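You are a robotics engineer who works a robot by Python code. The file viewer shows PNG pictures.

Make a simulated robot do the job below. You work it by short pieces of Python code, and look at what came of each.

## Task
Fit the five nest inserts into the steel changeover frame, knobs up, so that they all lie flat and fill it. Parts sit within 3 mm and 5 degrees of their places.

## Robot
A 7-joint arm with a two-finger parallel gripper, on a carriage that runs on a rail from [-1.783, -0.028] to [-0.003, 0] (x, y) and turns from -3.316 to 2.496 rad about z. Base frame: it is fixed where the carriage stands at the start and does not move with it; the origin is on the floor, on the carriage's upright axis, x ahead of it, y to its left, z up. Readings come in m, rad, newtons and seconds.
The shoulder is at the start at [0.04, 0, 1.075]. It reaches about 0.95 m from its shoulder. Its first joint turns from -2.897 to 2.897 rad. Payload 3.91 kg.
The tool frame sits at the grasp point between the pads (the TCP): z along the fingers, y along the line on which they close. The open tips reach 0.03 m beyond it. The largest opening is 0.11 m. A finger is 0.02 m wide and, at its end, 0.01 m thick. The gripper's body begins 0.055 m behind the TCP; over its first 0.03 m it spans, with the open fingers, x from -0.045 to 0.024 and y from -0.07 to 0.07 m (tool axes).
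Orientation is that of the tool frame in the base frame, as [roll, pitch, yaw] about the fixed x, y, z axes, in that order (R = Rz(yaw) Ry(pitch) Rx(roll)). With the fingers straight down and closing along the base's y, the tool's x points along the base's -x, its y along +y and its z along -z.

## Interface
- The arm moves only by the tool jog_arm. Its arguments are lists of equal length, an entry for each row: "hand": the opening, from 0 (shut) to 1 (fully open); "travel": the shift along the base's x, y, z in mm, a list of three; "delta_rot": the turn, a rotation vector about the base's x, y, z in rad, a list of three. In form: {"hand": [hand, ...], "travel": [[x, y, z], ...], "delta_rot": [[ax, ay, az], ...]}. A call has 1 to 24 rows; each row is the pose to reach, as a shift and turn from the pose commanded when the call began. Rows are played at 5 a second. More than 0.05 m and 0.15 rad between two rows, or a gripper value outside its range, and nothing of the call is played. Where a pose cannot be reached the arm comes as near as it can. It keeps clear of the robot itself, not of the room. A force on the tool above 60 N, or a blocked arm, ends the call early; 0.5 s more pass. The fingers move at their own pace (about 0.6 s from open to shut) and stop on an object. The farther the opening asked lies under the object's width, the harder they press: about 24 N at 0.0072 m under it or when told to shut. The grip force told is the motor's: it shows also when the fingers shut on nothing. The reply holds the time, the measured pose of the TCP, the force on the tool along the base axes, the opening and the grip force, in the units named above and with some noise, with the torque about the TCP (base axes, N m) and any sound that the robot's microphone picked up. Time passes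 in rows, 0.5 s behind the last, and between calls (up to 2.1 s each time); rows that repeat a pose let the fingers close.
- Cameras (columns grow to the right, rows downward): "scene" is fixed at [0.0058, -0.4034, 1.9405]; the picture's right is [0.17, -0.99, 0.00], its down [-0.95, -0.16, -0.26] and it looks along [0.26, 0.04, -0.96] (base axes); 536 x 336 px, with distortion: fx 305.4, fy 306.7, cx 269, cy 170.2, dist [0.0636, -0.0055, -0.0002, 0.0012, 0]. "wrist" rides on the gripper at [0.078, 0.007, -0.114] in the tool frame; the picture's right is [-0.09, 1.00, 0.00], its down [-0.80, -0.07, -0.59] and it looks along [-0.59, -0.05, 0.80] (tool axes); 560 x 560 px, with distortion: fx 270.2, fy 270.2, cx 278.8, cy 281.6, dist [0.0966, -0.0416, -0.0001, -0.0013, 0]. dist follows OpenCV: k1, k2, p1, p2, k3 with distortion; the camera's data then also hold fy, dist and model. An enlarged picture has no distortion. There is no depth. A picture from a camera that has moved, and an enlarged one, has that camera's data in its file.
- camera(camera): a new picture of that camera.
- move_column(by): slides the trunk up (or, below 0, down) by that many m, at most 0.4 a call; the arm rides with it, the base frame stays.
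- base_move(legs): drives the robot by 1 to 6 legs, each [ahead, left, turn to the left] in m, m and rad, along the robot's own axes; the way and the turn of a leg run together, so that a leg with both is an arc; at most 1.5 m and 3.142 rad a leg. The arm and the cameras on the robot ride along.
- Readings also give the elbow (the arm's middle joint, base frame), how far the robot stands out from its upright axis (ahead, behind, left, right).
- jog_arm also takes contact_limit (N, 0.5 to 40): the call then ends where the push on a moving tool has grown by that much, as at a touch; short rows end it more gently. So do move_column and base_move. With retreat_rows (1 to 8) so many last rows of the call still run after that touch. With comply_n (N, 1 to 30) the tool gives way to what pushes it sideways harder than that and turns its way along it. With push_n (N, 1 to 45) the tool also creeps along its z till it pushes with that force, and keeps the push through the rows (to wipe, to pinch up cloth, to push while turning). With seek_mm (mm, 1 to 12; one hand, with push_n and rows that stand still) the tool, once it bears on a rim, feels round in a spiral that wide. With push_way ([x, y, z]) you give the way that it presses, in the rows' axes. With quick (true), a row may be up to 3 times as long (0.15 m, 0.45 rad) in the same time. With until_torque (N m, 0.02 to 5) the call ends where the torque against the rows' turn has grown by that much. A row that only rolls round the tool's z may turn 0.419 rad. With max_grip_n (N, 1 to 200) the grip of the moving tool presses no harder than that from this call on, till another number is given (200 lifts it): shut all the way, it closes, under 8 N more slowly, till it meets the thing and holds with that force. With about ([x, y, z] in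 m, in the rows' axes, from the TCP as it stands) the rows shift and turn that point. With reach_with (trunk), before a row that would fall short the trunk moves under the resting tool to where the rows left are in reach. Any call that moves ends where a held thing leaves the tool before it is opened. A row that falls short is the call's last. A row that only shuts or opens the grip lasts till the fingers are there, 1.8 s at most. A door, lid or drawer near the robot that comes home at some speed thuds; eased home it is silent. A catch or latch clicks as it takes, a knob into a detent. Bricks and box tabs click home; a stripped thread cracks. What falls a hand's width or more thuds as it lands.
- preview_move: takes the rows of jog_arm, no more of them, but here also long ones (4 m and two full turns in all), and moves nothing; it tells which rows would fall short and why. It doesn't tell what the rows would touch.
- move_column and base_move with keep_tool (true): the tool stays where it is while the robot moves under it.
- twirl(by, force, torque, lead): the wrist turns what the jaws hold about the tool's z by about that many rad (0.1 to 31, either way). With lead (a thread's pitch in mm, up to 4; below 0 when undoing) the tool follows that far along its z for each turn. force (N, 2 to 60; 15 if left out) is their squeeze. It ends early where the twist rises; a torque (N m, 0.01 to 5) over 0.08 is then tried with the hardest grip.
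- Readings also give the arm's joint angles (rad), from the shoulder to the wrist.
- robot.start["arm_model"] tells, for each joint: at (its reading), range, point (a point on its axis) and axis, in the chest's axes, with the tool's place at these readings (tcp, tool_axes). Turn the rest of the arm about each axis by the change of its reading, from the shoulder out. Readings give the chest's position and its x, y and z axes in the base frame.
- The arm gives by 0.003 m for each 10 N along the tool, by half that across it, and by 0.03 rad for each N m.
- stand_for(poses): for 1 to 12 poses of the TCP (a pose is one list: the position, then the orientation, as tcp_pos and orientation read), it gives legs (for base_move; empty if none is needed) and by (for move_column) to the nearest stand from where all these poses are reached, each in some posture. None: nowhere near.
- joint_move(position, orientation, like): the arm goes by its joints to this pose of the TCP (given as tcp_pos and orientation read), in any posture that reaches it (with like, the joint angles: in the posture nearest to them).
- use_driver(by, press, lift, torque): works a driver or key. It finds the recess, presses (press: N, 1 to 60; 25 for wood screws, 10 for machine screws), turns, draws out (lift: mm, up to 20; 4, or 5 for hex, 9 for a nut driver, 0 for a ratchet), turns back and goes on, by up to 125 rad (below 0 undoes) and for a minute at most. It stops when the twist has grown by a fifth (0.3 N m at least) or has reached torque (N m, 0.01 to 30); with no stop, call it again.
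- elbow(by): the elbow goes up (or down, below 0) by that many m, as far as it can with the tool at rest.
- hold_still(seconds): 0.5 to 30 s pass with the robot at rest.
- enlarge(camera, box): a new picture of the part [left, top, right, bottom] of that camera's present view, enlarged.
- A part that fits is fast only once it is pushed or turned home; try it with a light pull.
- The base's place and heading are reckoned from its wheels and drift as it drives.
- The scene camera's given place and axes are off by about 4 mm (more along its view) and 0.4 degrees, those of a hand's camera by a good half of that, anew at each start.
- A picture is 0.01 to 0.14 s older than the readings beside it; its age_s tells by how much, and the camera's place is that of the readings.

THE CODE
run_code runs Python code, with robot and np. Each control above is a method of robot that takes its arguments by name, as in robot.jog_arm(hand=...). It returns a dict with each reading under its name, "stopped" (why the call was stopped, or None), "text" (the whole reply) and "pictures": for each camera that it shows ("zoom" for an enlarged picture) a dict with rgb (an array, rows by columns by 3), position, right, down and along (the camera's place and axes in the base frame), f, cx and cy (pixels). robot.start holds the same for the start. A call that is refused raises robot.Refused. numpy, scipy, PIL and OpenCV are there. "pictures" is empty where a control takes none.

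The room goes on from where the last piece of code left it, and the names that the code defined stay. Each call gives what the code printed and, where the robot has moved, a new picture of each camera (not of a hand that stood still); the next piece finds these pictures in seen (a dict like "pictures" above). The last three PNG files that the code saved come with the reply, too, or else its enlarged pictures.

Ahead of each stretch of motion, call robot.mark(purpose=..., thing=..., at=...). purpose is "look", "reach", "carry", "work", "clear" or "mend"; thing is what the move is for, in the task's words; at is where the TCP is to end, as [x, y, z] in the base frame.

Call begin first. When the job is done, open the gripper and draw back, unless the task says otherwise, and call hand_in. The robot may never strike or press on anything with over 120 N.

Request:
begin()

```text
The code runs in /workdir/runs/start0.
t: 0.0
tcp_pos: [0.4565, 0.0922, 1.0953]
orientation: [3.141, 0.0, 3.141]
contact_force: [-0.3, 0.2, -0.6]
torque: [-0.03, 0.03, 0.02]
opening: 0.1099
gripper_force: 0.1
joint angles: [-0.358, 0.152, -0.152, 1.937, 0.026, 1.054, 0.194]
elbow: [0.1305, 0.0269, 1.4469]
trunk travel left (down, up): [-0.52, 0.07]
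robot x, y, heading: [0.0007, -0.0005, -0.004]
stands out: [0.505, 1.995, 0.222, 0.209]
chest position: [-0.0008, -0.0006, 1.0764]
chest axes: [[1.0, 0.0, 0.0], [0.0, 1.0, 0.0], [0.0, 0.0, 1.0]]
at 0 s; pictures: scene, wrist
```

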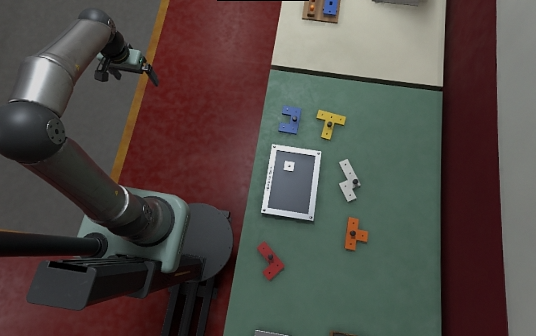

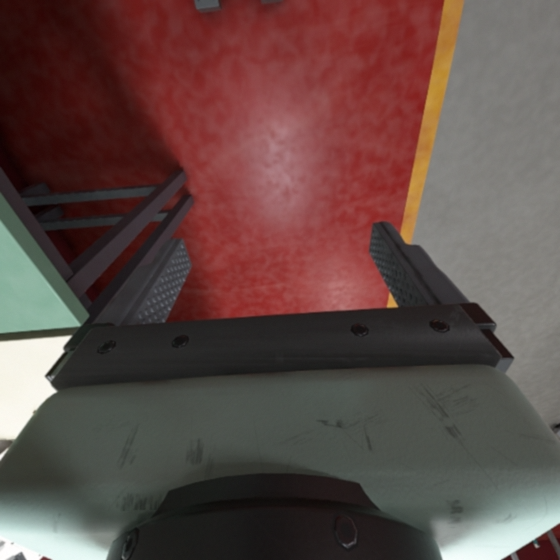

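```python
print(robot.start.keys())
print({k:v for k,v in robot.start.items() if k not in('pictures',)})
for k,p in robot.start['pictures'].items():
    print(k,{a:b for a,b in p.items() if a!='rgb'})
r=robot.enlarge(camera='scene',box=[240,90,390,290])
print(r['text'])
p=r['pictures']['zoom'];print(p['rgb'].shape,{a:b for a,b in p.items() if a!='rgb'})
r=robot.enlarge(camera='scene',box=[250,135,340,230])
r=robot.enlarge(camera='scene',box=[270,90,360,150])
```

```text
dict_keys(['stopped', 'text', 't', 'tcp_pos', 'orientation', 'contact_force', 'torque', 'opening', 'gripper_force', 'joint angles', 'elbow', 'trunk travel left (down, up)', 'robot x, y, heading', 'stands out', 'chest position', 'chest axes', 'pictures', 'arm_model'])
{'stopped': None, 'text': 't: 0.0\ntcp_pos: [0.4565, 0.0922, 1.0953]\norientation: [3.141, 0.0, 3.141]\ncontact_force: [-0.3, 0.2, -0.6]\ntorque: [-0.03, 0.03, 0.02]\nopening: 0.1099\ngripper_force: 0.1\njoint angles: [-0.358, 0.152, -0.152, 1.937, 0.026, 1.054, 0.194]\nelbow: [0.1305, 0.0269, 1.4469]\ntrunk travel left (down, up): [-0.52, 0.07]\nrobot x, y, heading: [0.0007, -0.0005, -0.004]\nstands out: [0.505, 1.995, 0.222, 0.209]\nchest position: [-0.0008, -0.0006, 1.0764]\nchest axes: [[1.0, 0.0, 0.0], [0.0, 1.0, 0.0], [0.0, 0.0, 1.0]]', 't': 0.0, 'tcp_pos': [0.4565, 0.0922, 1.0953], 'orientation': [3.141, 0.0, 3.141], 'contact_force': [-0.3, 0.2, -0.6], 'torque': [-0.03, 0.03, 0.02], 'opening': 0.1099, 'gripper_force': 0.1, 'joint angles': [-0.358, 0.152, -0.152, 1.937, 0.026, 1.054, 0.194], 'elbow': [0.1305, 0.0269, 1.4469], 'trunk travel left (down, up)': [-0.52, 0.07], 'robot x, y, heading': [0.0007, -0.0005, -0.004], 'stands out': [0.505, 1.995, 0.222, 0.209], 'chest position': [-0.0008, -0.0006, 1.0764], 'chest axes': [[1.0, 0.0,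 0.0], [0.0, 1.0, 0.0], [0.0, 0.0, 1.0]], 'arm_model': {'at': [-0.35797, 0.15097, -0.15237, 1.93801, 0.02618, 1.05453, 0.19443], 'range': [[-2.86234, 2.86234], [-1.46608, 2.05949], [-2.56563, 2.56563], [0.03491, 2.56563], [-2.86234, 2.86234], [-2.00713, 2.00713], [-3.00197, 3.00197]], 'point': [[0.04, 0.0, -0.16], [0.04, 0.0, 0.0], [0.0561, 0.006, 0.1127], [0.1301, 0.0276, 0.3701], [0.2466, 0.0515, 0.346], [0.4554, 0.0927, 0.2252], [0.4554, 0.0927, 0.1552]], 'axis': [[0.0, 0.0, -1.0], [-0.3504, 0.9366, 0.0], [0.1409, 0.0527, 0.9886], [-0.2059, 0.9783, -0.0228], [0.8532, 0.168, -0.4938], [-0.1932, 0.9812, 0.0], [-0.0001, 0.0, -1.0]], 'slides': [False, False, False, False, False, False, False], 'tcp': [0.4554, 0.0927, 0.0202], 'tool_axes': [[-1.0, 0.0, 0.0001], [0.0, 1.0, 0.0], [-0.0001, 0.0, -1.0]]}}
scene {'position': array([ 0.0058, -0.4034,  1.9405]), 'right': array([ 0.1682, -0.9857,  0.    ]), 'down': array([-0.9508, -0.1623, -0.2638]), 'along': array([ 0.26  ,  0.0444, -0.9646]), 'f': 305.4, 'cx': 269.0, 'cy': 170.2, 'fy': 306.7, 'dist': array([ 0.0636, -0.0055, -0.0002,  0.0012,  0.    ]), 'model': 'radial', 'age_s': 0.136}
wrist {'position': array([0.3772, 0.098 , 1.2084]), 'right': array([0.0886, 0.996 , 0.0018]), 'down': array([ 0.8014, -0.0724,  0.5937]), 'along': array([ 0.5915, -0.0512, -0.8047]), 'f': 270.2, 'cx': 278.8, 'cy': 281.6, 'fy': 270.2, 'dist': array([ 0.0966, -0.0416, -0.0001, -0.0013,  0.    ]), 'model': 'radial', 'age_s': 0.124}
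1.68 times; it has an f, cx and cy of its own
(332, 536, 3) {'position': array([ 0.0058, -0.4034,  1.9405]), 'right': array([ 0.1682, -0.9857,  0.    ]), 'down': array([-0.9508, -0.1623, -0.2638]), 'along': array([ 0.26  ,  0.0444, -0.9646]), 'f': 512.8, 'cx': 191.8, 'cy': 133.3, 'age_s': 0.136}
at 0 s; pictures: 002_zoom.png, 003_zoom.png, 004_zoom.png
```

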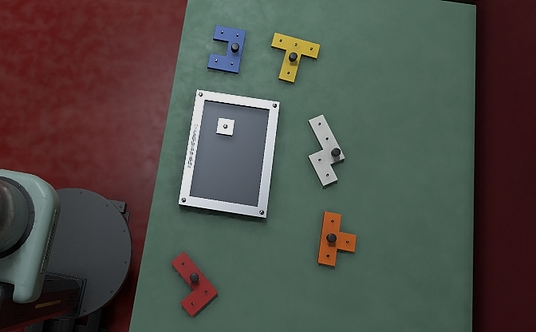

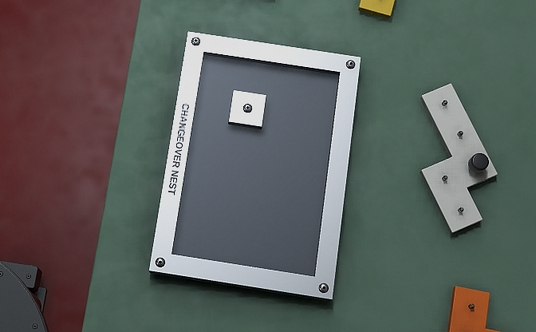

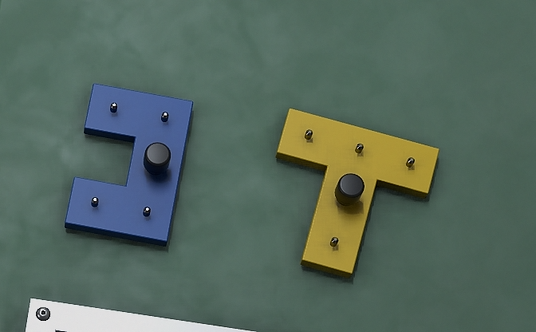

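```python
import cv2, pickle
from PIL import Image
Z={}
def zoom(cam,name,cx,cy,w=90,h=56):
    r=robot.enlarge(camera=cam,box=[int(cx-w/2),int(cy-h/2),int(cx+w/2),int(cy+h/2)])
    p=r['pictures']['zoom'];Z[name]=p
    return p
for n,(x,y) in dict(ftop=(294,160),fbot=(290,205),UT=(312,122),N=(350,180),t=(356,234),L=(270,260)).items():
    p=zoom('scene',n,x,y); print(n,p['rgb'].shape,p['f'],p['cx'],p['cy'],p['along'])
def big(names,fn,s=2):
    ims=[cv2.resize(Z[n]['rgb'],None,fx=s,fy=s,interpolation=cv2.INTER_CUBIC) for n in names]
    Image.fromarray(np.vstack(ims)).save(fn)
big(['ftop','fbot'],'a.png');big(['UT','N'],'b.png');big(['t','L'],'c.png')
```

```text
ftop (332, 536, 3) 1817.6 119.8 226.2 [ 0.26    0.0444 -0.9646]
fbot (332, 536, 3) 1822.8 143.2 -40.6 [ 0.26    0.0444 -0.9646]
UT (332, 536, 3) 1822.8 13.1 450.9 [ 0.26    0.0444 -0.9646]
N (332, 536, 3) 1820.2 -210.3 108.0 [ 0.26    0.0444 -0.9646]
t (332, 536, 3) 1825.4 -245.8 -210.7 [ 0.26    0.0444 -0.9646]
L (332, 536, 3) 1826.5 262.2 -364.9 [ 0.26    0.0444 -0.9646]
at 0 s; pictures: a.png, b.png, c.png
```

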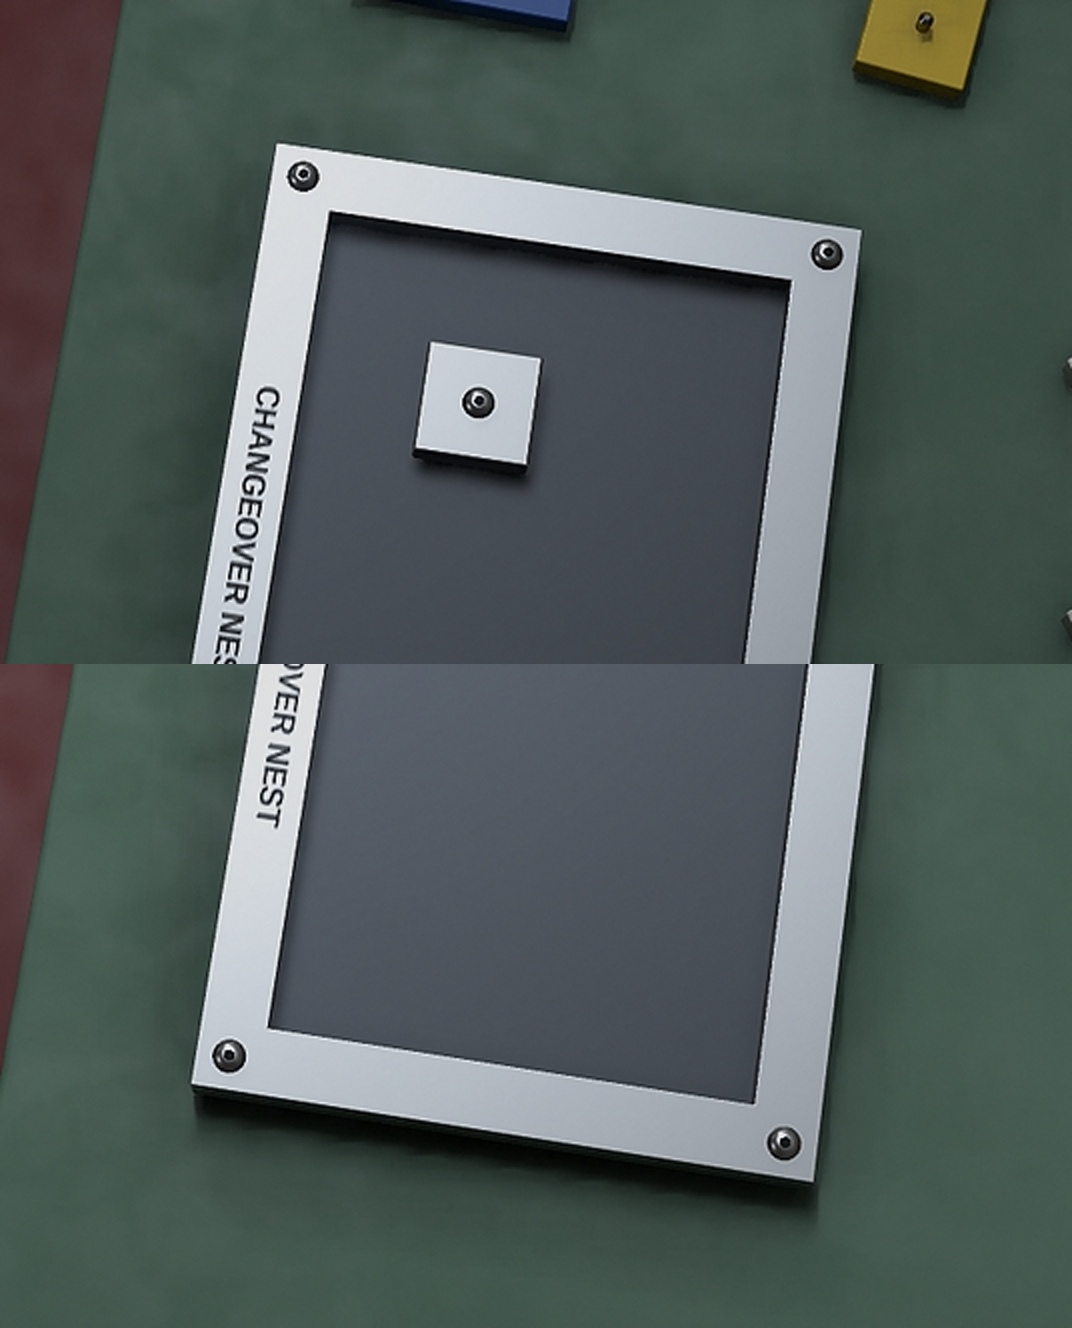

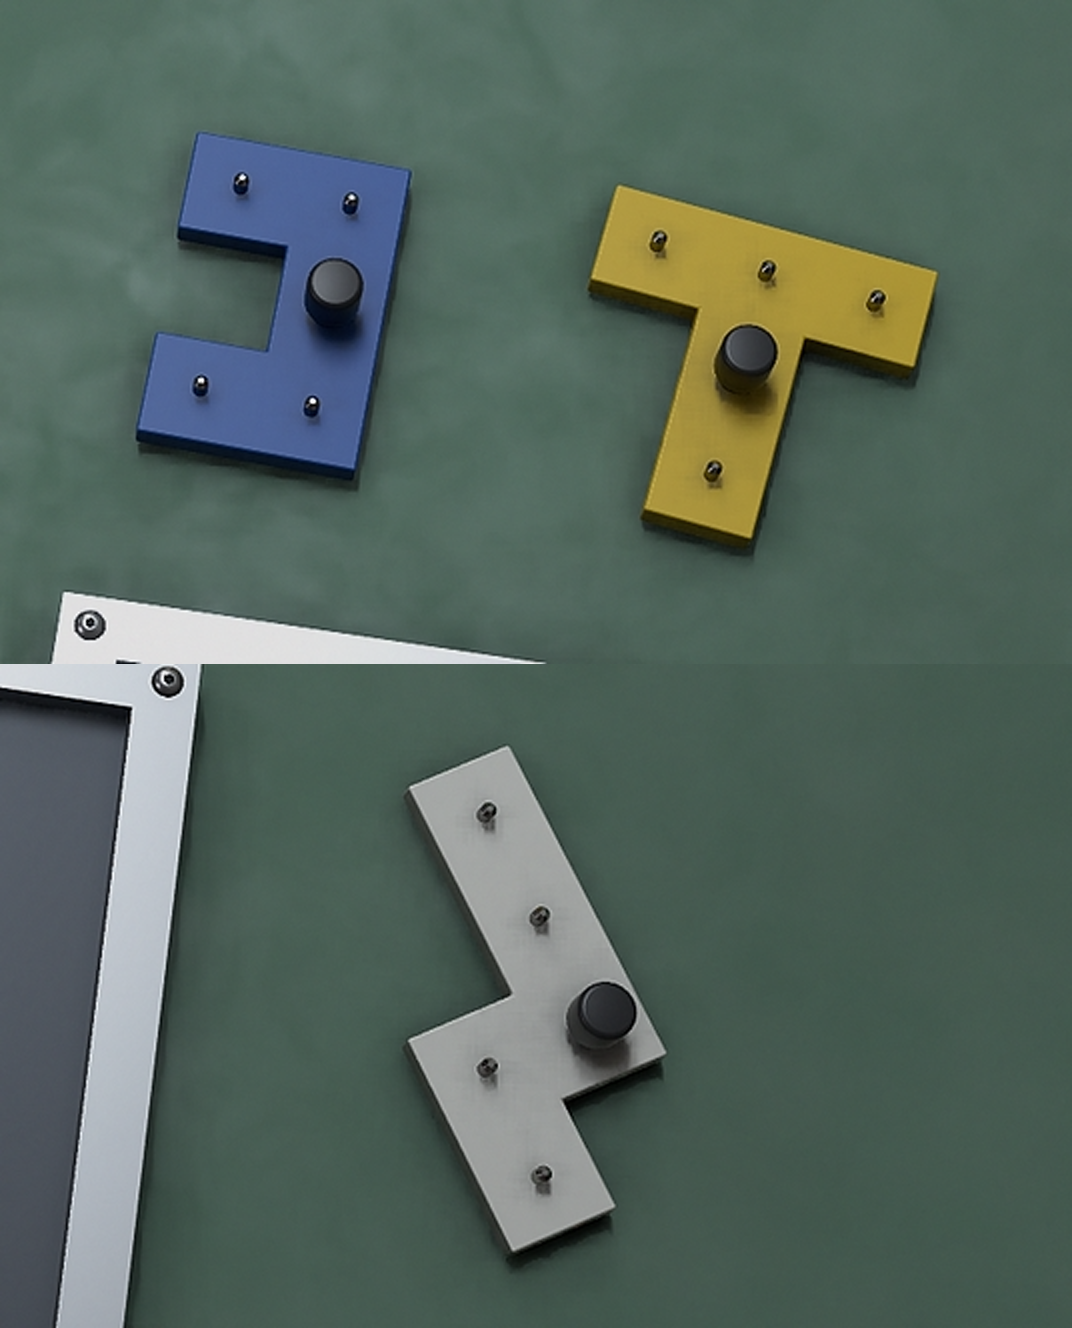

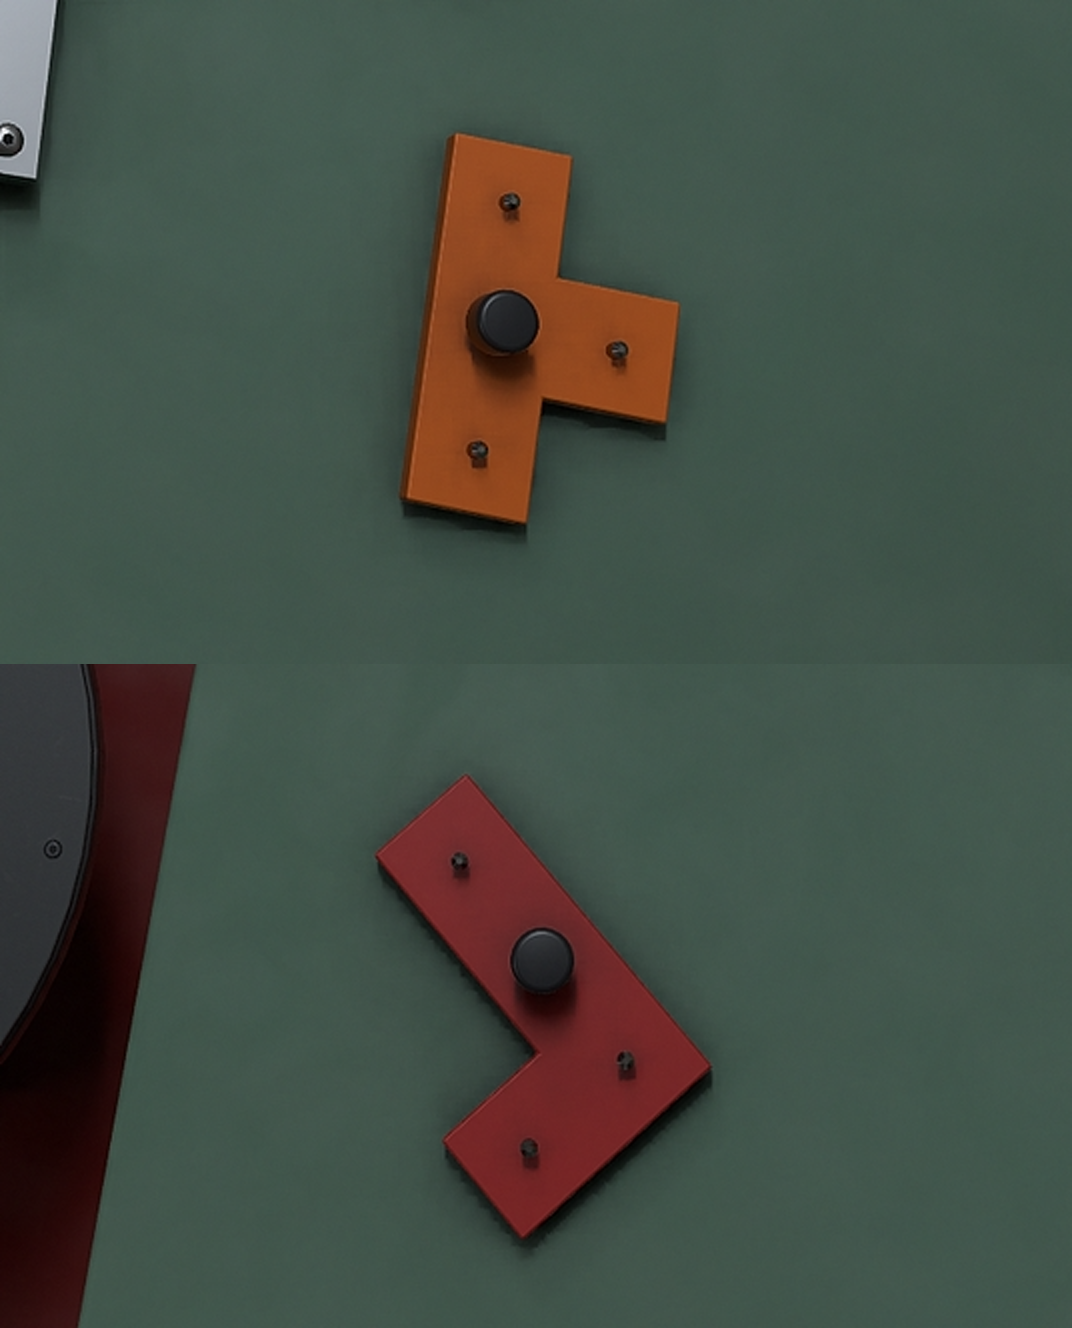

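```python
p=zoom('wrist','wcorner',70,310,140,140);print(p['rgb'].shape,p['f'])
p=zoom('scene','scorner',285,72)
big(['wcorner'],'a.png');big(['scorner'],'b.png')
Image.fromarray(cv2.resize(robot.start['pictures']['scene']['rgb'],None,fx=2,fy=2,interpolation=cv2.INTER_CUBIC)).save('c.png')
```

```text
(560, 560, 3) 1113.1
at 0 s; pictures: a.png, b.png, c.png
```

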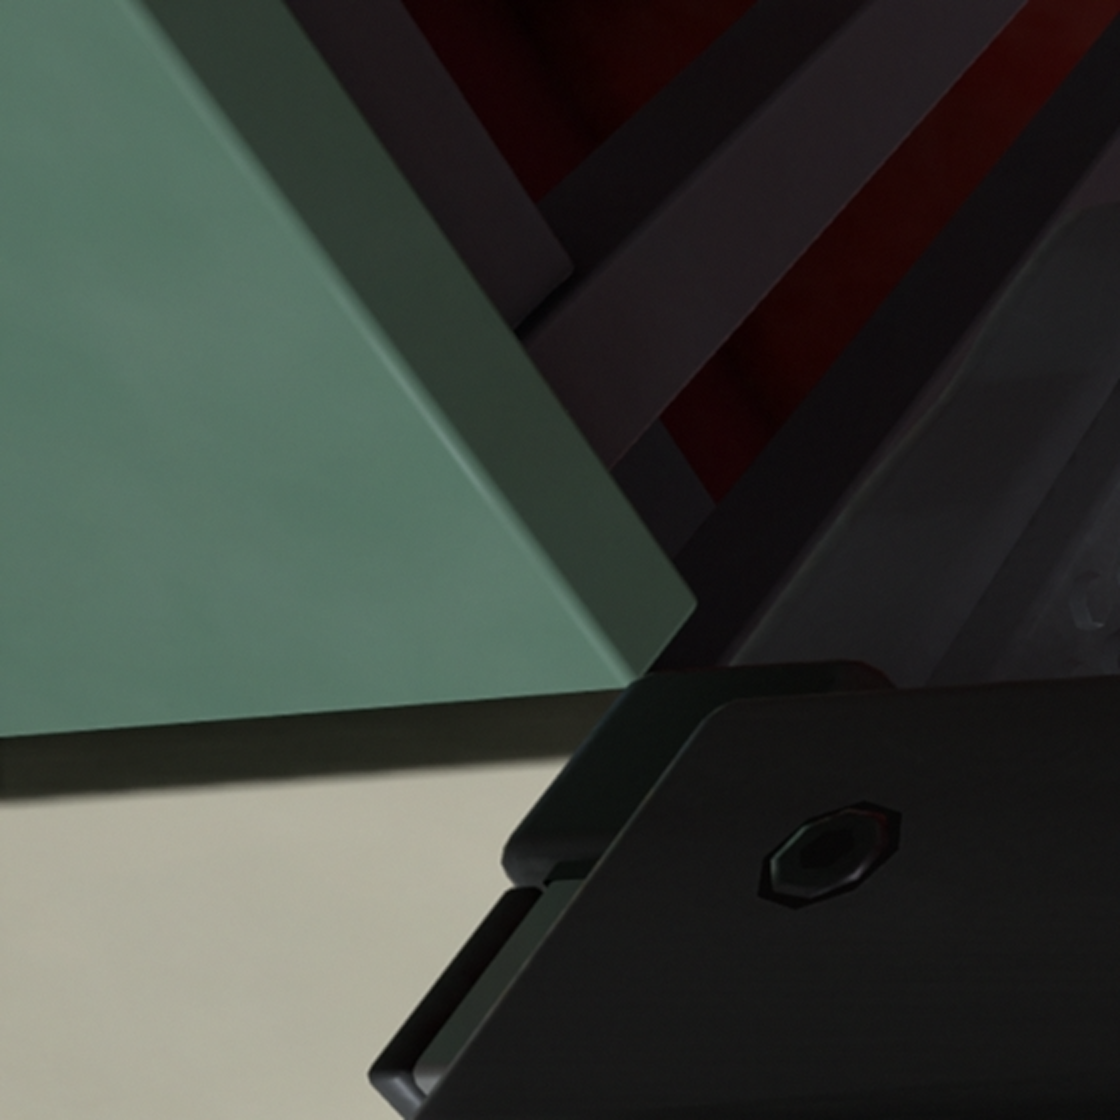

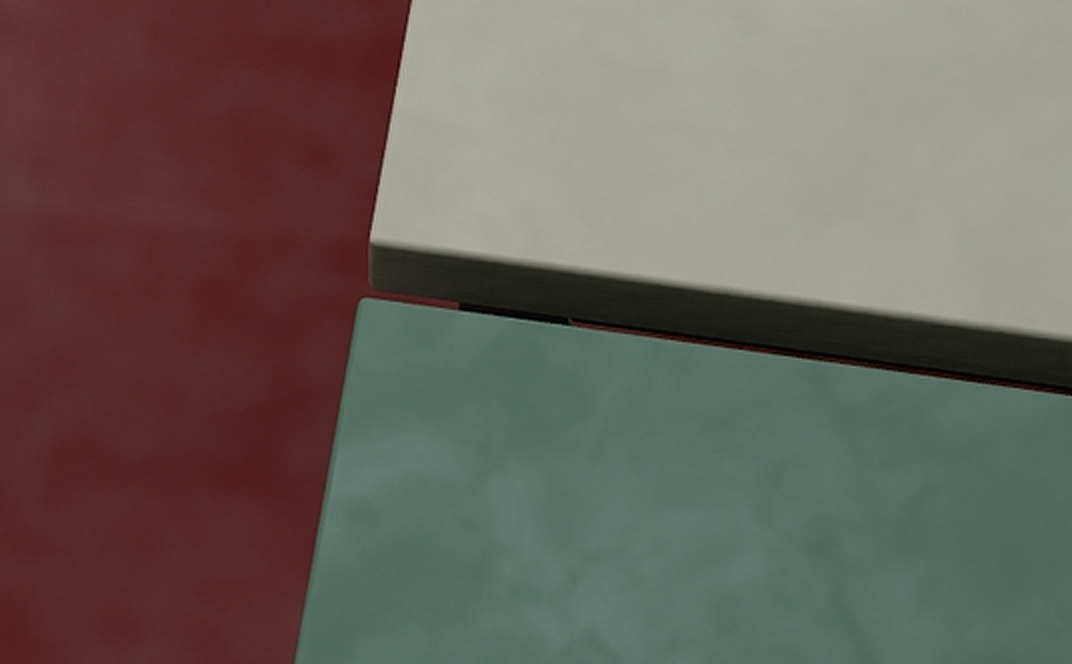

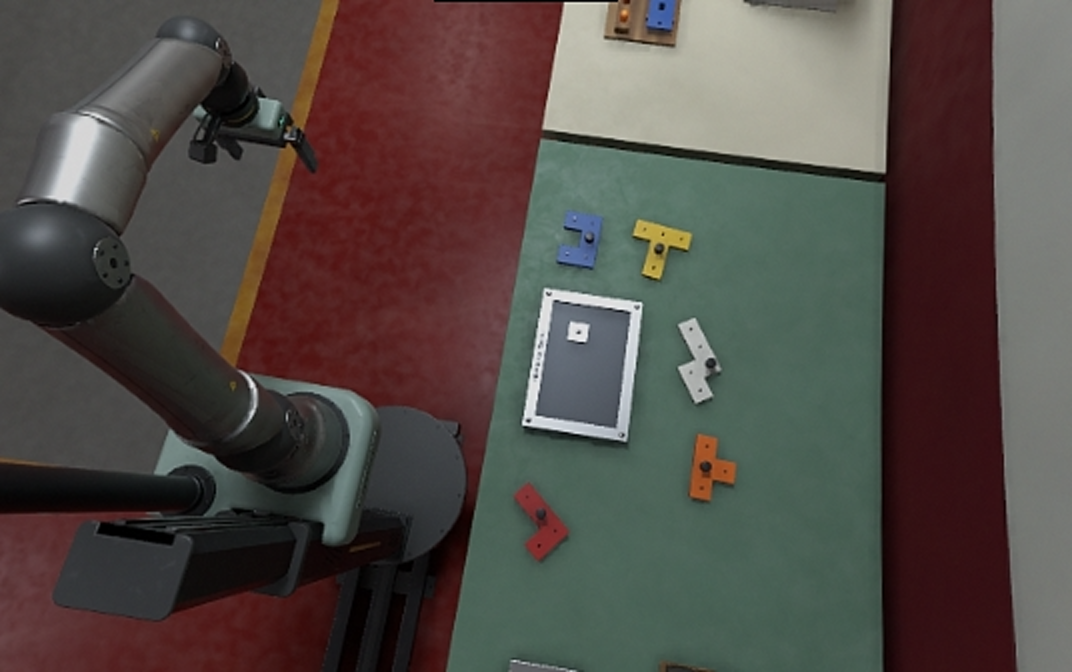

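```python
def ray(p,u,v):
    if 'dist' in p:
        K=np.array([[p['f'],0,p['cx']],[0,p['fy'],p['cy']],[0,0,1]])
        x,y=cv2.undistortPoints(np.array([[[u,v]]],float),K,np.array(p['dist'])).ravel()
    else:
        x=(u-p['cx'])/p['f'];y=(v-p['cy'])/p['f']
    d=x*p['right']+y*p['down']+p['along'];return np.array(p['position']),d/np.linalg.norm(d)
def tri(rs):
    A=np.zeros((3,3));b=np.zeros(3)
    for o,d in rs:
        M=np.eye(3)-np.outer(d,d);A+=M;b+=M@o
    X=np.linalg.solve(A,b)
    return X,[np.linalg.norm(np.cross(X-o,d)) for o,d in rs]
def onz(p,u,v,z):
    o,d=ray(p,u,v);return o+d*(z-o[2])/d[2]
h=lambda u,v:((u-.5)/2,((v%664)-.5)/2)
print(tri([ray(Z['wcorner'],637/2,686/2),ray(Z['scorner'],*h(360,297))]))
C=dict(
 U=('UT',[(198,132),(411,170),(354,470),(136,430),(157,332),(269,352),(287,246),(179,226)]),
 T=('UT',[(618,185),(938,271),(915,367),(804,338),(752,539),(643,510),(697,308),(590,280)]),
 N=('N',[(410,787),(508,745),(666,1053),(564,1099),(616,1206),(513,1251),(409,1039),(513,994)]),
 t=('t',[(456,134),(572,156),(557,278),(680,302),(666,423),(542,397),(526,523),(407,498)]),
 L=('L',[(467,775),(711,1067),(523,1238),(444,1141),(539,1052),(376,856)]))
zt=tri([ray(Z['wcorner'],637/2,686/2),ray(Z['scorner'],*h(360,297))])[0][2]
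np.set_printoptions(precision=4,suppress=True,linewidth=160)
for k,(n,pts) in C.items():
    P=np.array([onz(Z[n],*h(*q),zt+.01) for q in pts])[:,:2]
    e=np.roll(P,-1,0)-P
    print(k,P.mean(0),np.linalg.norm(e,axis=1)*1000,np.degrees(np.arctan2(e[:,1],e[:,0]))%90)
Fi=[('ftop',(330,211)),('ftop',(792,280)),('fbot',(755,1104)),('fbot',(268,1028))]
Fo=[('ftop',(277,143)),('ftop',(862,230)),('fbot',(814,1182)),('fbot',(191,1083))]
Fb=[('ftop',(430,342)),('ftop',(541,358)),('ftop',(528,465)),('ftop',(415,448))]
for F in (Fi,Fo,Fb):
    P=np.array([onz(Z[n],*h(*q),zt+.014) for n,q in F])[:,:2];e=np.roll(P,-1,0)-P
    print(P,np.linalg.norm(e,axis=1)*1000,np.degrees(np.arctan2(e[:,1],e[:,0]))%90)
```

```text
(array([ 0.71224709, -0.28750407,  0.84898052]), [np.float64(0.0029138912545388727), np.float64(0.002913891254538921)])
U [ 0.5098 -0.39  ] [ 70.4709 106.6936  70.5192  34.5602  36.529   37.6375  35.5652  34.1463] [88.5514 88.3217 88.5104 87.9768 88.7181 89.7851 88.2251 88.5925]
T [ 0.5176 -0.5497] [106.4433  34.8163  36.4163  71.7275  35.4058  72.409   35.4258  35.1731] [83.078  83.7217 83.649  83.2393 83.6259 83.2583 83.6217 82.3705]
N [ 0.3024 -0.6448] [ 34.1553 106.4796  35.0612  35.4013  34.683   70.5585  35.5135  71.4932] [33.2286 32.5916 33.692  31.7417 32.8517 32.4075 33.0395 32.2949]
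t [ 0.123  -0.6905] [ 34.3177  36.085   35.9769  35.0678  36.0237  36.0349  34.391  106.2359] [88.8569 88.3478 88.6459 88.2525 87.9332 88.122  88.0159 88.1748]
L [-0.0182 -0.4031] [106.3318  70.1193  34.0579  35.9281  71.3009  34.5273] [50.4105 50.3565 50.4588 51.5289 50.6515 50.7528]
[[ 0.3783 -0.3683]
 [ 0.3801 -0.5138]
 [ 0.1625 -0.5167]
 [ 0.1605 -0.3713]] [145.4647 217.6276 145.3877 217.8172] [0.7125 0.7559 0.7872 0.7762]
[[ 0.3978 -0.3482]
 [ 0.4001 -0.5332]
 [ 0.1428 -0.5368]
 [ 0.1407 -0.3516]] [185.0109 257.3181 185.1708 257.1932] [0.7092 0.7911 0.6706 0.7555]
[[ 0.3413 -0.4058]
 [ 0.3419 -0.4405]
 [ 0.3073 -0.4416]
 [ 0.3068 -0.4065]] [34.6704 34.6259 35.0426 34.4409] [1.0964 1.8194 0.7982 1.2048]
at 0 s; pictures: none, as the robot has not moved
```

```python
from scipy.optimize import least_squares
from scipy.spatial.transform import Rotation as Rot
# local cells (x=image up, y=image left), knob at the origin
cells=dict(U=[(0,0),(1,0),(1,1),(-1,0),(-1,1)],T=[(0,0),(-1,0),(1,0),(1,1),(1,-1)],N=[(0,0),(1,0),(2,0),(0,1),(-1,1)],t=[(0,0),(1,0),(-1,0),(0,-1)],L=[(0,0),(1,0),(-1,0),(-1,1)])
free={(i,j) for i in range(6) for j in range(4)}-{(4,2)}
def rot(c,k):
    for _ in range(k): c=[(-y,x) for x,y in c]
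    return c
sols=[]
def go(names,fr,acc):
    if not names: sols.append(acc);return
    n=names[0]
    for k in range(4):
        for (i,j) in fr:
            s={(i+x,j+y) for x,y in rot(cells[n],k)}
            if s<=fr: go(names[1:],fr-s,{**acc,n:(i,j,k)})
go(list(cells),free,{})
for s in sols:
    print(s);g={}
    for n,(i,j,k) in s.items():
        for x,y in rot(cells[n],k): g[i+x,j+y]=n+('*' if (x,y)==(0,0) else ' ')
    for i in range(5,-1,-1): print(' '.join(g.get((i,j),'# ') for j in range(3,-1,-1)))
def outline(cs):
    E={}
    for x,y in cs:
        q=[(x-.5,y-.5),(x+.5,y-.5),(x+.5,y+.5),(x-.5,y+.5)]
        for a,b,(dx,dy) in zip(q,q[1:]+q[:1],[(0,-1),(1,0),(0,1),(-1,0)]):
            if (x+dx,y+dy) not in cs: E[a]=b
    a=next(iter(E));P=[a]
    while E[P[-1]]!=a:P.append(E[P[-1]])
    P=np.array(P);d0=P-np.roll(P,1,0);d1=np.roll(P,-1,0)-P
    k=np.abs(d0-d1).sum(1)>0
    inn=np.stack([-d0[:,1],d0[:,0]],1)+np.stack([-d1[:,1],d1[:,0]],1)
    return P[k],inn[k]
OL={n:outline(c) for n,c in cells.items()}
R2=lambda a:np.array([[np.cos(a),-np.sin(a)],[np.sin(a),np.cos(a)]])
init=dict(U=(.51,-.408,-1.5),T=(.5,-.55,-6.5),N=(.3,-.665,32.5),t=(.123,-.675,-1.7),L=(0,-.4,50.5))
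pose0={}
for k,(n,pts) in C.items():
    P=np.array([onz(Z[n],*h(*q),zt+.01) for q in pts])[:,:2]
    def f(x):
        M=(OL[k][0]*x[3]+OL[k][1]*x[4])@R2(x[2]).T+x[:2]
        D=P[:,None]-M[None];i=np.linalg.norm(D,axis=2).argmin(1)
        return D[np.arange(len(P)),i].ravel()*1000
    r=least_squares(f,[init[k][0],init[k][1],np.radians(init[k][2]),.036,.0007])
    pose0[k]=r.x[:3];print(k,r.x[:2],np.degrees(r.x[2]),r.x[3:]*1000,np.abs(r.fun).max())
# knob heights
for k,(n,q) in dict(U=('UT',(335,283)),T=('UT',(749,350)),N=('N',(607,1010)),t=('t',(508,321)),L=('L',(542,960))).items():
    print(k,tri([ray(Z[n],*h(*q)),(np.r_[pose0[k][:2],0],np.array([0,0,1.]))]))
```

```text
{'U': (5, 2, 1), 'T': (1, 2, 2), 'N': (3, 0, 0), 't': (1, 0, 2), 'L': (2, 3, 2)}
U  U* U  N 
U  #  U  N 
L  L  N  N*
L* T  N  t 
L  T* t  t*
T  T  T  t 
U [ 0.509  -0.4166] -1.5825482930520418 [36.1068  0.8658] 0.4988067296403109
T [ 0.5084 -0.5486] -6.942687554395163 [35.9556  0.4146] 0.4786050968836886
N [ 0.3045 -0.6647] 32.66796693541251 [35.8617  0.5831] 0.6048129861440099
t [ 0.1236 -0.6729] -1.762557819396972 [35.9576  0.6876] 0.28408258856554847
L [-0.0006 -0.4095] 50.52327826456088 [35.8543  0.7246] 0.2998842393152762
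U (array([ 0.509 , -0.4166,  0.8782]), [np.float64(4.6825725255421074e-05), np.float64(4.682572525532021e-05)])
T (array([ 0.5084, -0.5486,  0.8779]), [np.float64(8.054125582645436e-06), np.float64(8.054125582398211e-06)])
N (array([ 0.3045, -0.6648,  0.8774]), [np.float64(4.624724876936399e-05), np.float64(4.624724876941886e-05)])
t (array([ 0.1235, -0.6729,  0.8782]), [np.float64(3.0013021303869563e-05), np.float64(3.001302130381252e-05)])
L (array([-0.0006, -0.4095,  0.8471]), [np.float64(2.0060074773691112e-05), np.float64(2.006007477362927e-05)])
at 0 s; pictures: none, as the robot has not moved
```

```python
sol=sols[0]
Pf=np.array([onz(Z[n],*h(*q),zt+.014) for n,q in Fi])[:,:2]
Fc=Pf.mean(0);Fa=np.radians(.76);print(Fc)
def target(k,Fc=Fc,Fa=Fa,c=.036):
    i,j,r=sol[k];return np.r_[Fc+R2(Fa)@np.array([i-2.5,j-1.5])*c,Fa+r*np.pi/2]
def Rpsi(psi): return Rot.from_euler('xyz',[np.pi,0,np.pi+psi])
psi_pick=dict(U=-90,T=0,L=-172,N=-42,t=-150)
turn=dict(U=92.3,T=-172.3,L=130.2,N=-32,t=182.5)
for dz in (0,.06,.1):
  poses=[]
  for k in psi_pick:
    poses.append([*pose0[k][:2],.89+dz,*Rpsi(np.radians(psi_pick[k])).as_euler('xyz')])
    poses.append([*target(k)[:2],.89+dz,*Rpsi(np.radians(psi_pick[k]+turn[k])).as_euler('xyz')])
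  print(dz,robot.stand_for(poses=[[float(x) for x in p] for p in poses])['text'])
p0=np.array(robot.start['tcp_pos'])
tr=[];dr=[]
for k in ['U','T','L']:
    for xy,ps in ((pose0[k][:2],psi_pick[k]),(target(k)[:2],psi_pick[k]+turn[k])):
        for z in (.95,.89,.95):
            tr.append(((np.r_[xy,z]-p0)*1000).tolist());dr.append([0,0,float(np.radians(ps))])
print(robot.preview_move(hand=[.3]*len(tr),travel=tr,delta_rot=dr)['text'])
for k in sol:print(k,target(k))
```

```text
[ 0.2704 -0.4425]
0 legs: None
by: None
0.06 legs: None
by: None
0.1 legs: None
by: None
every row is in reach
U [ 0.3601 -0.4233  1.5841]
T [ 0.2162 -0.4252  3.1549]
N [ 0.2891 -0.4963  0.0133]
t [ 0.2171 -0.4972  3.1549]
L [ 0.2517 -0.3888  3.1549]
at 0 s; pictures: scene, wrist
```

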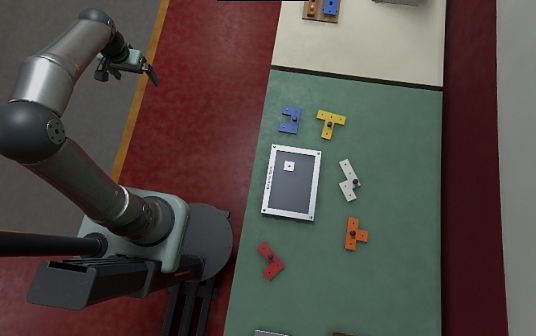

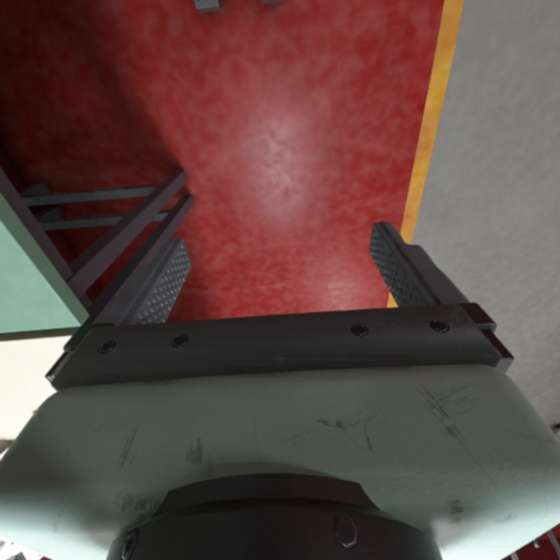

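```python
for k in psi_pick:
    for nm,xy,ps in (('pick',pose0[k][:2],psi_pick[k]),('place',target(k)[:2],psi_pick[k]+turn[k])):
        P=[[float(x) for x in [*xy,z,*Rpsi(np.radians(ps)).as_euler('xyz')]] for z in (.89,.95)]
        print(k,nm,robot.stand_for(poses=P)['text'].replace('\n',' '))
tr=[];dr=[]
for k in psi_pick:
    for xy,ps in ((pose0[k][:2],psi_pick[k]),(target(k)[:2],psi_pick[k]+turn[k])):
        for z in (.95,.89):
            tr.append(((np.r_[xy,z]-p0)*1000).tolist());dr.append([0,0,float(np.radians(ps))])
for sl in (slice(0,16),slice(12,20)):
  try: print(robot.preview_move(hand=[.3]*len(tr[sl]),travel=tr[sl],delta_rot=dr[sl])['text'])
  except Exception as e: print(e)
```

```text
U pick legs: [] by: 0.0
U place legs: [] by: 0.0
T pick legs: None by: None
T place legs: [] by: 0.0
L pick legs: [] by: 0.0
L place legs: [] by: 0.0
N pick legs: [[0.0, 0.0, -0.524]] by: 0.0
N place legs: [] by: 0.0
t pick legs: [[0.0, 0.0, -0.262]] by: 0.0
t place legs: [] by: 0.0
every row is in reach
every row is in reach
at 0 s; pictures: scene, wrist
```

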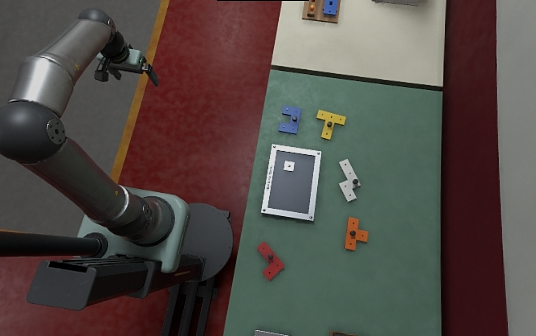

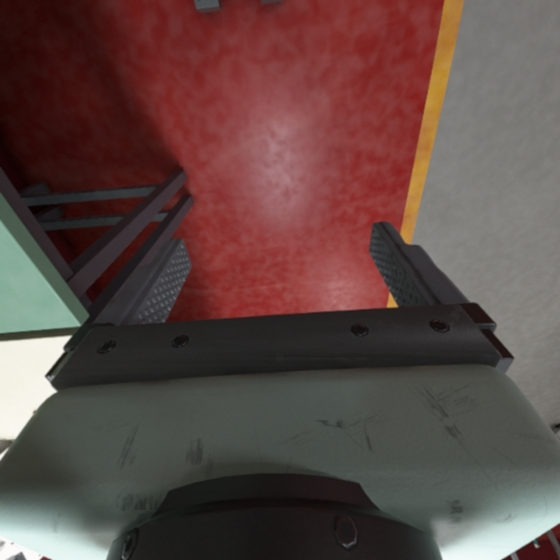

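```python
for i in range(4):
    r=robot.camera(camera='wrist');p=r['pictures']['wrist'];print([k for k in r if k!='pictures'],p['position'],p['along'],p['right'],p['age_s'])
print(r['text'])
print(Z['wcorner']['position'],Z['wcorner']['along'])
p=zoom('wrist','f1',170,270,120,120);p=zoom('wrist','f2',400,260,120,120)
Image.fromarray(np.hstack([Z['f1']['rgb'],Z['f2']['rgb']])).save('a.png')
p=zoom('scene','g',126,68);big(['g'],'b.png')
```

```text
['stopped', 'text', 'taken'] [0.3772 0.098  1.2084] [ 0.5915 -0.0512 -0.8047] [0.0886 0.996  0.0018] 0.124
['stopped', 'text', 'taken'] [0.3772 0.098  1.2084] [ 0.5915 -0.0512 -0.8047] [0.0886 0.996  0.0018] 0.124
['stopped', 'text', 'taken'] [0.3772 0.098  1.2084] [ 0.5915 -0.0512 -0.8047] [0.0886 0.996  0.0018] 0.124
['stopped', 'text', 'taken'] [0.3772 0.098  1.2084] [ 0.5915 -0.0512 -0.8047] [0.0886 0.996  0.0018] 0.124
taken
[0.3772 0.098  1.2084] [ 0.5915 -0.0512 -0.8047]
at 0 s; pictures: a.png, b.png
```

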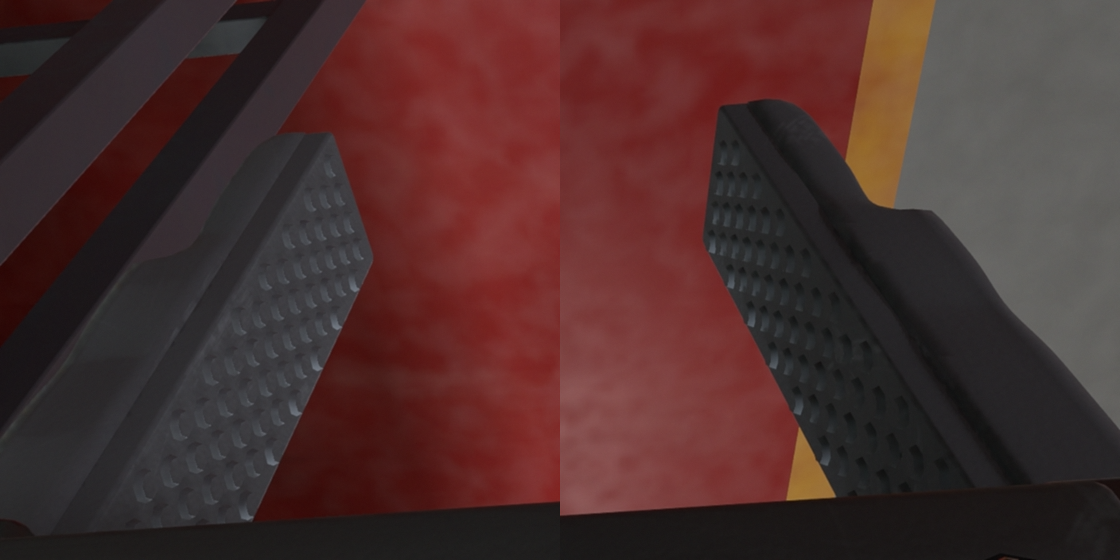

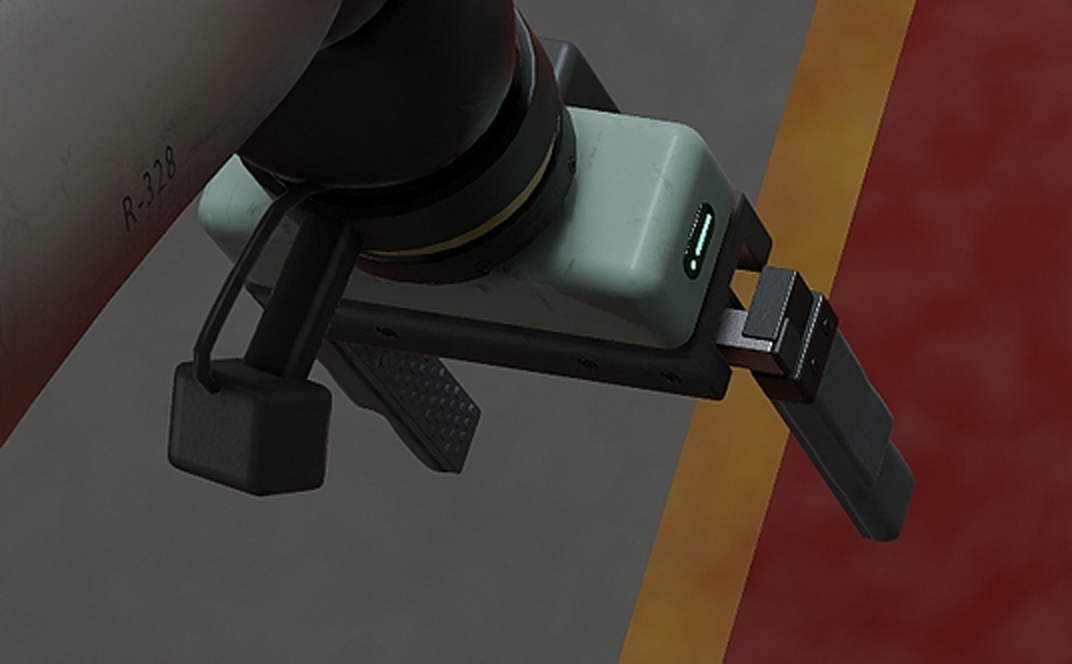

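```python
cmd=dict(p=np.array([.4555,.0915,1.0953]),psi=0.,hand=1.)
LOG=[]
def play(rows,**kw):
    # rows: (p,psi,hand) absolute
    tr=[((np.array(p)-cmd['p'])*1000).tolist() for p,_,_ in rows]
    dr=[[0.,0.,float(s-cmd['psi'])] for _,s,_ in rows]
    r=robot.jog_arm(hand=[float(g) for _,_,g in rows],travel=tr,delta_rot=dr,**kw)
    cmd.update(p=np.array(rows[-1][0],float),psi=rows[-1][1],hand=rows[-1][2])
    LOG.append((dict(cmd),r))
    R=Rot.from_euler('xyz',r['orientation'])
    print('stopped',r['stopped'],'t',r['t'],'\n tcp',r['tcp_pos'],'err mm',(np.array(r['tcp_pos'])-cmd['p'])*1000,'rot err deg',np.degrees((R*Rpsi(cmd['psi']).inv()).as_rotvec()),'\n F',r['contact_force'],r['torque'],'open',r['opening'],r['gripper_force'],'q',r['joint angles'])
    return r
def path(pts,psi=None,hand=None,vmax=.045,wmax=.14,rs=(0,1),nmin=3,rad=.03):
    # smooth path through corner points, from the commanded pose
    P=[cmd['p']]+[np.array(p,float) for p in pts];D=[P[0]]
    for a,b,c in zip(P,P[1:],P[2:]):
        la,lc=np.linalg.norm(b-a),np.linalg.norm(c-b)
        s=b+(a-b)*min(rad/la,.5);e=b+(c-b)*min(2*rad/lc,.5)
        for t in np.linspace(0,1,12):D.append((1-t)**2*s+2*t*(1-t)*b+t*t*e)
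    D.append(P[-1]);D=np.array(D);S=np.r_[0,np.cumsum(np.linalg.norm(np.diff(D,axis=0),axis=1)+1e-9)]
    u=np.linspace(0,1,400);X=np.stack([np.interp(u*S[-1],S,D[:,i]) for i in range(3)],1)
    psi=cmd['psi'] if psi is None else psi;hand=cmd['hand'] if hand is None else hand
    w=np.clip((u-rs[0])/(rs[1]-rs[0]),0,1);w=.6*w+.4*w*w*(3-2*w);A=cmd['psi']+(psi-cmd['psi'])*w
    dt=np.maximum(np.linalg.norm(np.diff(X,axis=0),axis=1)/vmax,np.abs(np.diff(A))/wmax)+1e-9;T=np.r_[0,np.cumsum(dt)]
    n=max(nmin,int(np.ceil(T[-1]+1.1)));st=np.ones(n);st[0]=st[-1]=.45
    tt=np.cumsum(st)/st.sum()*T[-1]
    return [(np.array([np.interp(t,T,X[:,i]) for i in range(3)]),float(np.interp(t,T,A)),hand) for t in tt]
goal=np.r_[pose0['U'][:2],.97]
robot.mark(purpose='reach',thing='blue U nest insert',at=[float(goal[0]),float(goal[1]),.892])
rows=path([[.49,-.25,1.04],goal],psi=np.radians(-90),hand=.33,rad=.1)
print(len(rows));r=play(rows)
```

```text
14
stopped None t 3.3 
 tcp [0.5088, -0.4154, 0.973] err mm [-0.2386  1.2451  3.    ] rot err deg [ 0.3438  0.0336 -0.1028] 
 F [-0.2, -0.5, 0.8] [0.0, 0.03, 0.02] open 0.0359 0.1 q [0.422, 0.843, -0.527, 1.295, 0.433, 1.121, 0.581]
at 3 s; pictures: scene, wrist
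```

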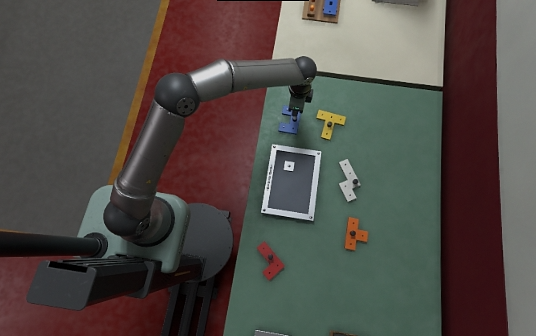

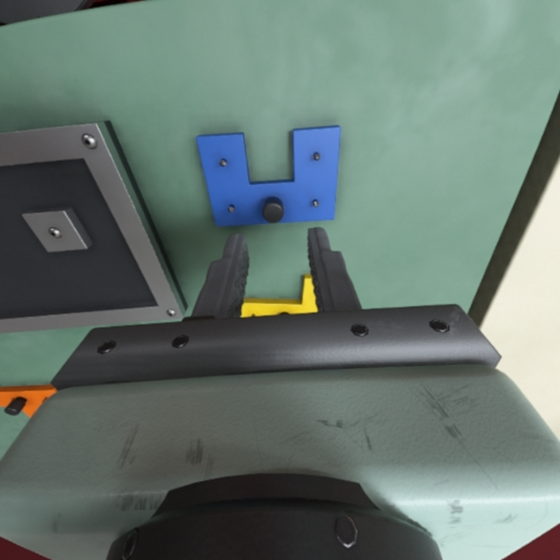

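```python
def Rc(p): 
    M=np.stack([p['right'],p['down'],p['along']],1);u,s,vt=np.linalg.svd(M);return u@vt
w0=robot.start['pictures']['wrist']
for rr in (robot.start,r):
    Rt=Rot.from_euler('xyz',rr['orientation']).as_matrix();p=rr['pictures']['wrist']
    print(Rt.T@(p['position']-rr['tcp_pos']),(Rt.T@Rc(p)).T.ravel())
print(r['text'])
print(r['pictures']['wrist']['position'],seen['wrist']['position'],r['pictures']['wrist']['along'],seen['wrist']['along'])
p=zoom('wrist','wU',270,190,180,180);print(p['position'])
zoom('wrist','wF',100,220,200,220)
big(['wU'],'a.png');big(['wF'],'b.png')
```

```text
[ 0.0793  0.0058 -0.1131] [-0.088   0.9961 -0.0012 -0.8015 -0.0716 -0.5937 -0.5915 -0.0513  0.8047]
Traceback (most recent call last):
  File "code10", line 5, in <module>
    Rt=Rot.from_euler('xyz',rr['orientation']).as_matrix();p=rr['pictures']['wrist']
                                                             ~~~~~~~~~~~~~~^^^^^^^^^
KeyError: 'wrist'
at 3 s; pictures: none, as the robot has not moved
```

```python
print(r['text'])
Rt=Rot.from_euler('xyz',r['orientation']).as_matrix();p=seen['wrist']
print(Rt.T@(p['position']-r['tcp_pos']),(Rt.T@Rc(p)).T.ravel(),p['position'],p['age_s'])
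p=zoom('wrist','wU',270,190,180,180);print(p['position'])
zoom('wrist','wF',100,220,200,220)
big(['wU'],'a.png');big(['wF'],'b.png')
```

```text
t: 3.3
tcp_pos: [0.5088, -0.4154, 0.973]
orientation: [-3.141, -0.006, 1.569]
contact_force: [-0.2, -0.5, 0.8]
torque: [0.0, 0.03, 0.02]
opening: 0.0359
gripper_force: 0.1
joint angles: [0.422, 0.843, -0.527, 1.295, 0.433, 1.121, 0.581]
elbow: [0.3126, -0.1398, 1.3051]
joints allow a turn about the tool's z of: [2.793, -4.363]
trunk travel left (down, up): [-0.52, 0.07]
robot x, y, heading: [0.0007, -0.0005, -0.004]
stands out: [0.565, 1.995, 0.222, 0.472]
chest position: [-0.0007, -0.0007, 1.0764]
chest axes: [[1.0, 0.0, -0.0001], [0.0, 1.0, 0.0001], [0.0001, -0.0001, 1.0]]
[ 0.0746  0.008  -0.1117] [-0.0879  0.9961  0.0015 -0.7999 -0.0697 -0.5961 -0.5937 -0.0536  0.8029] [ 0.517  -0.3415  1.0851] 0.118
[ 0.517  -0.3415  1.0851]
at 3 s; pictures: a.png, b.png
```

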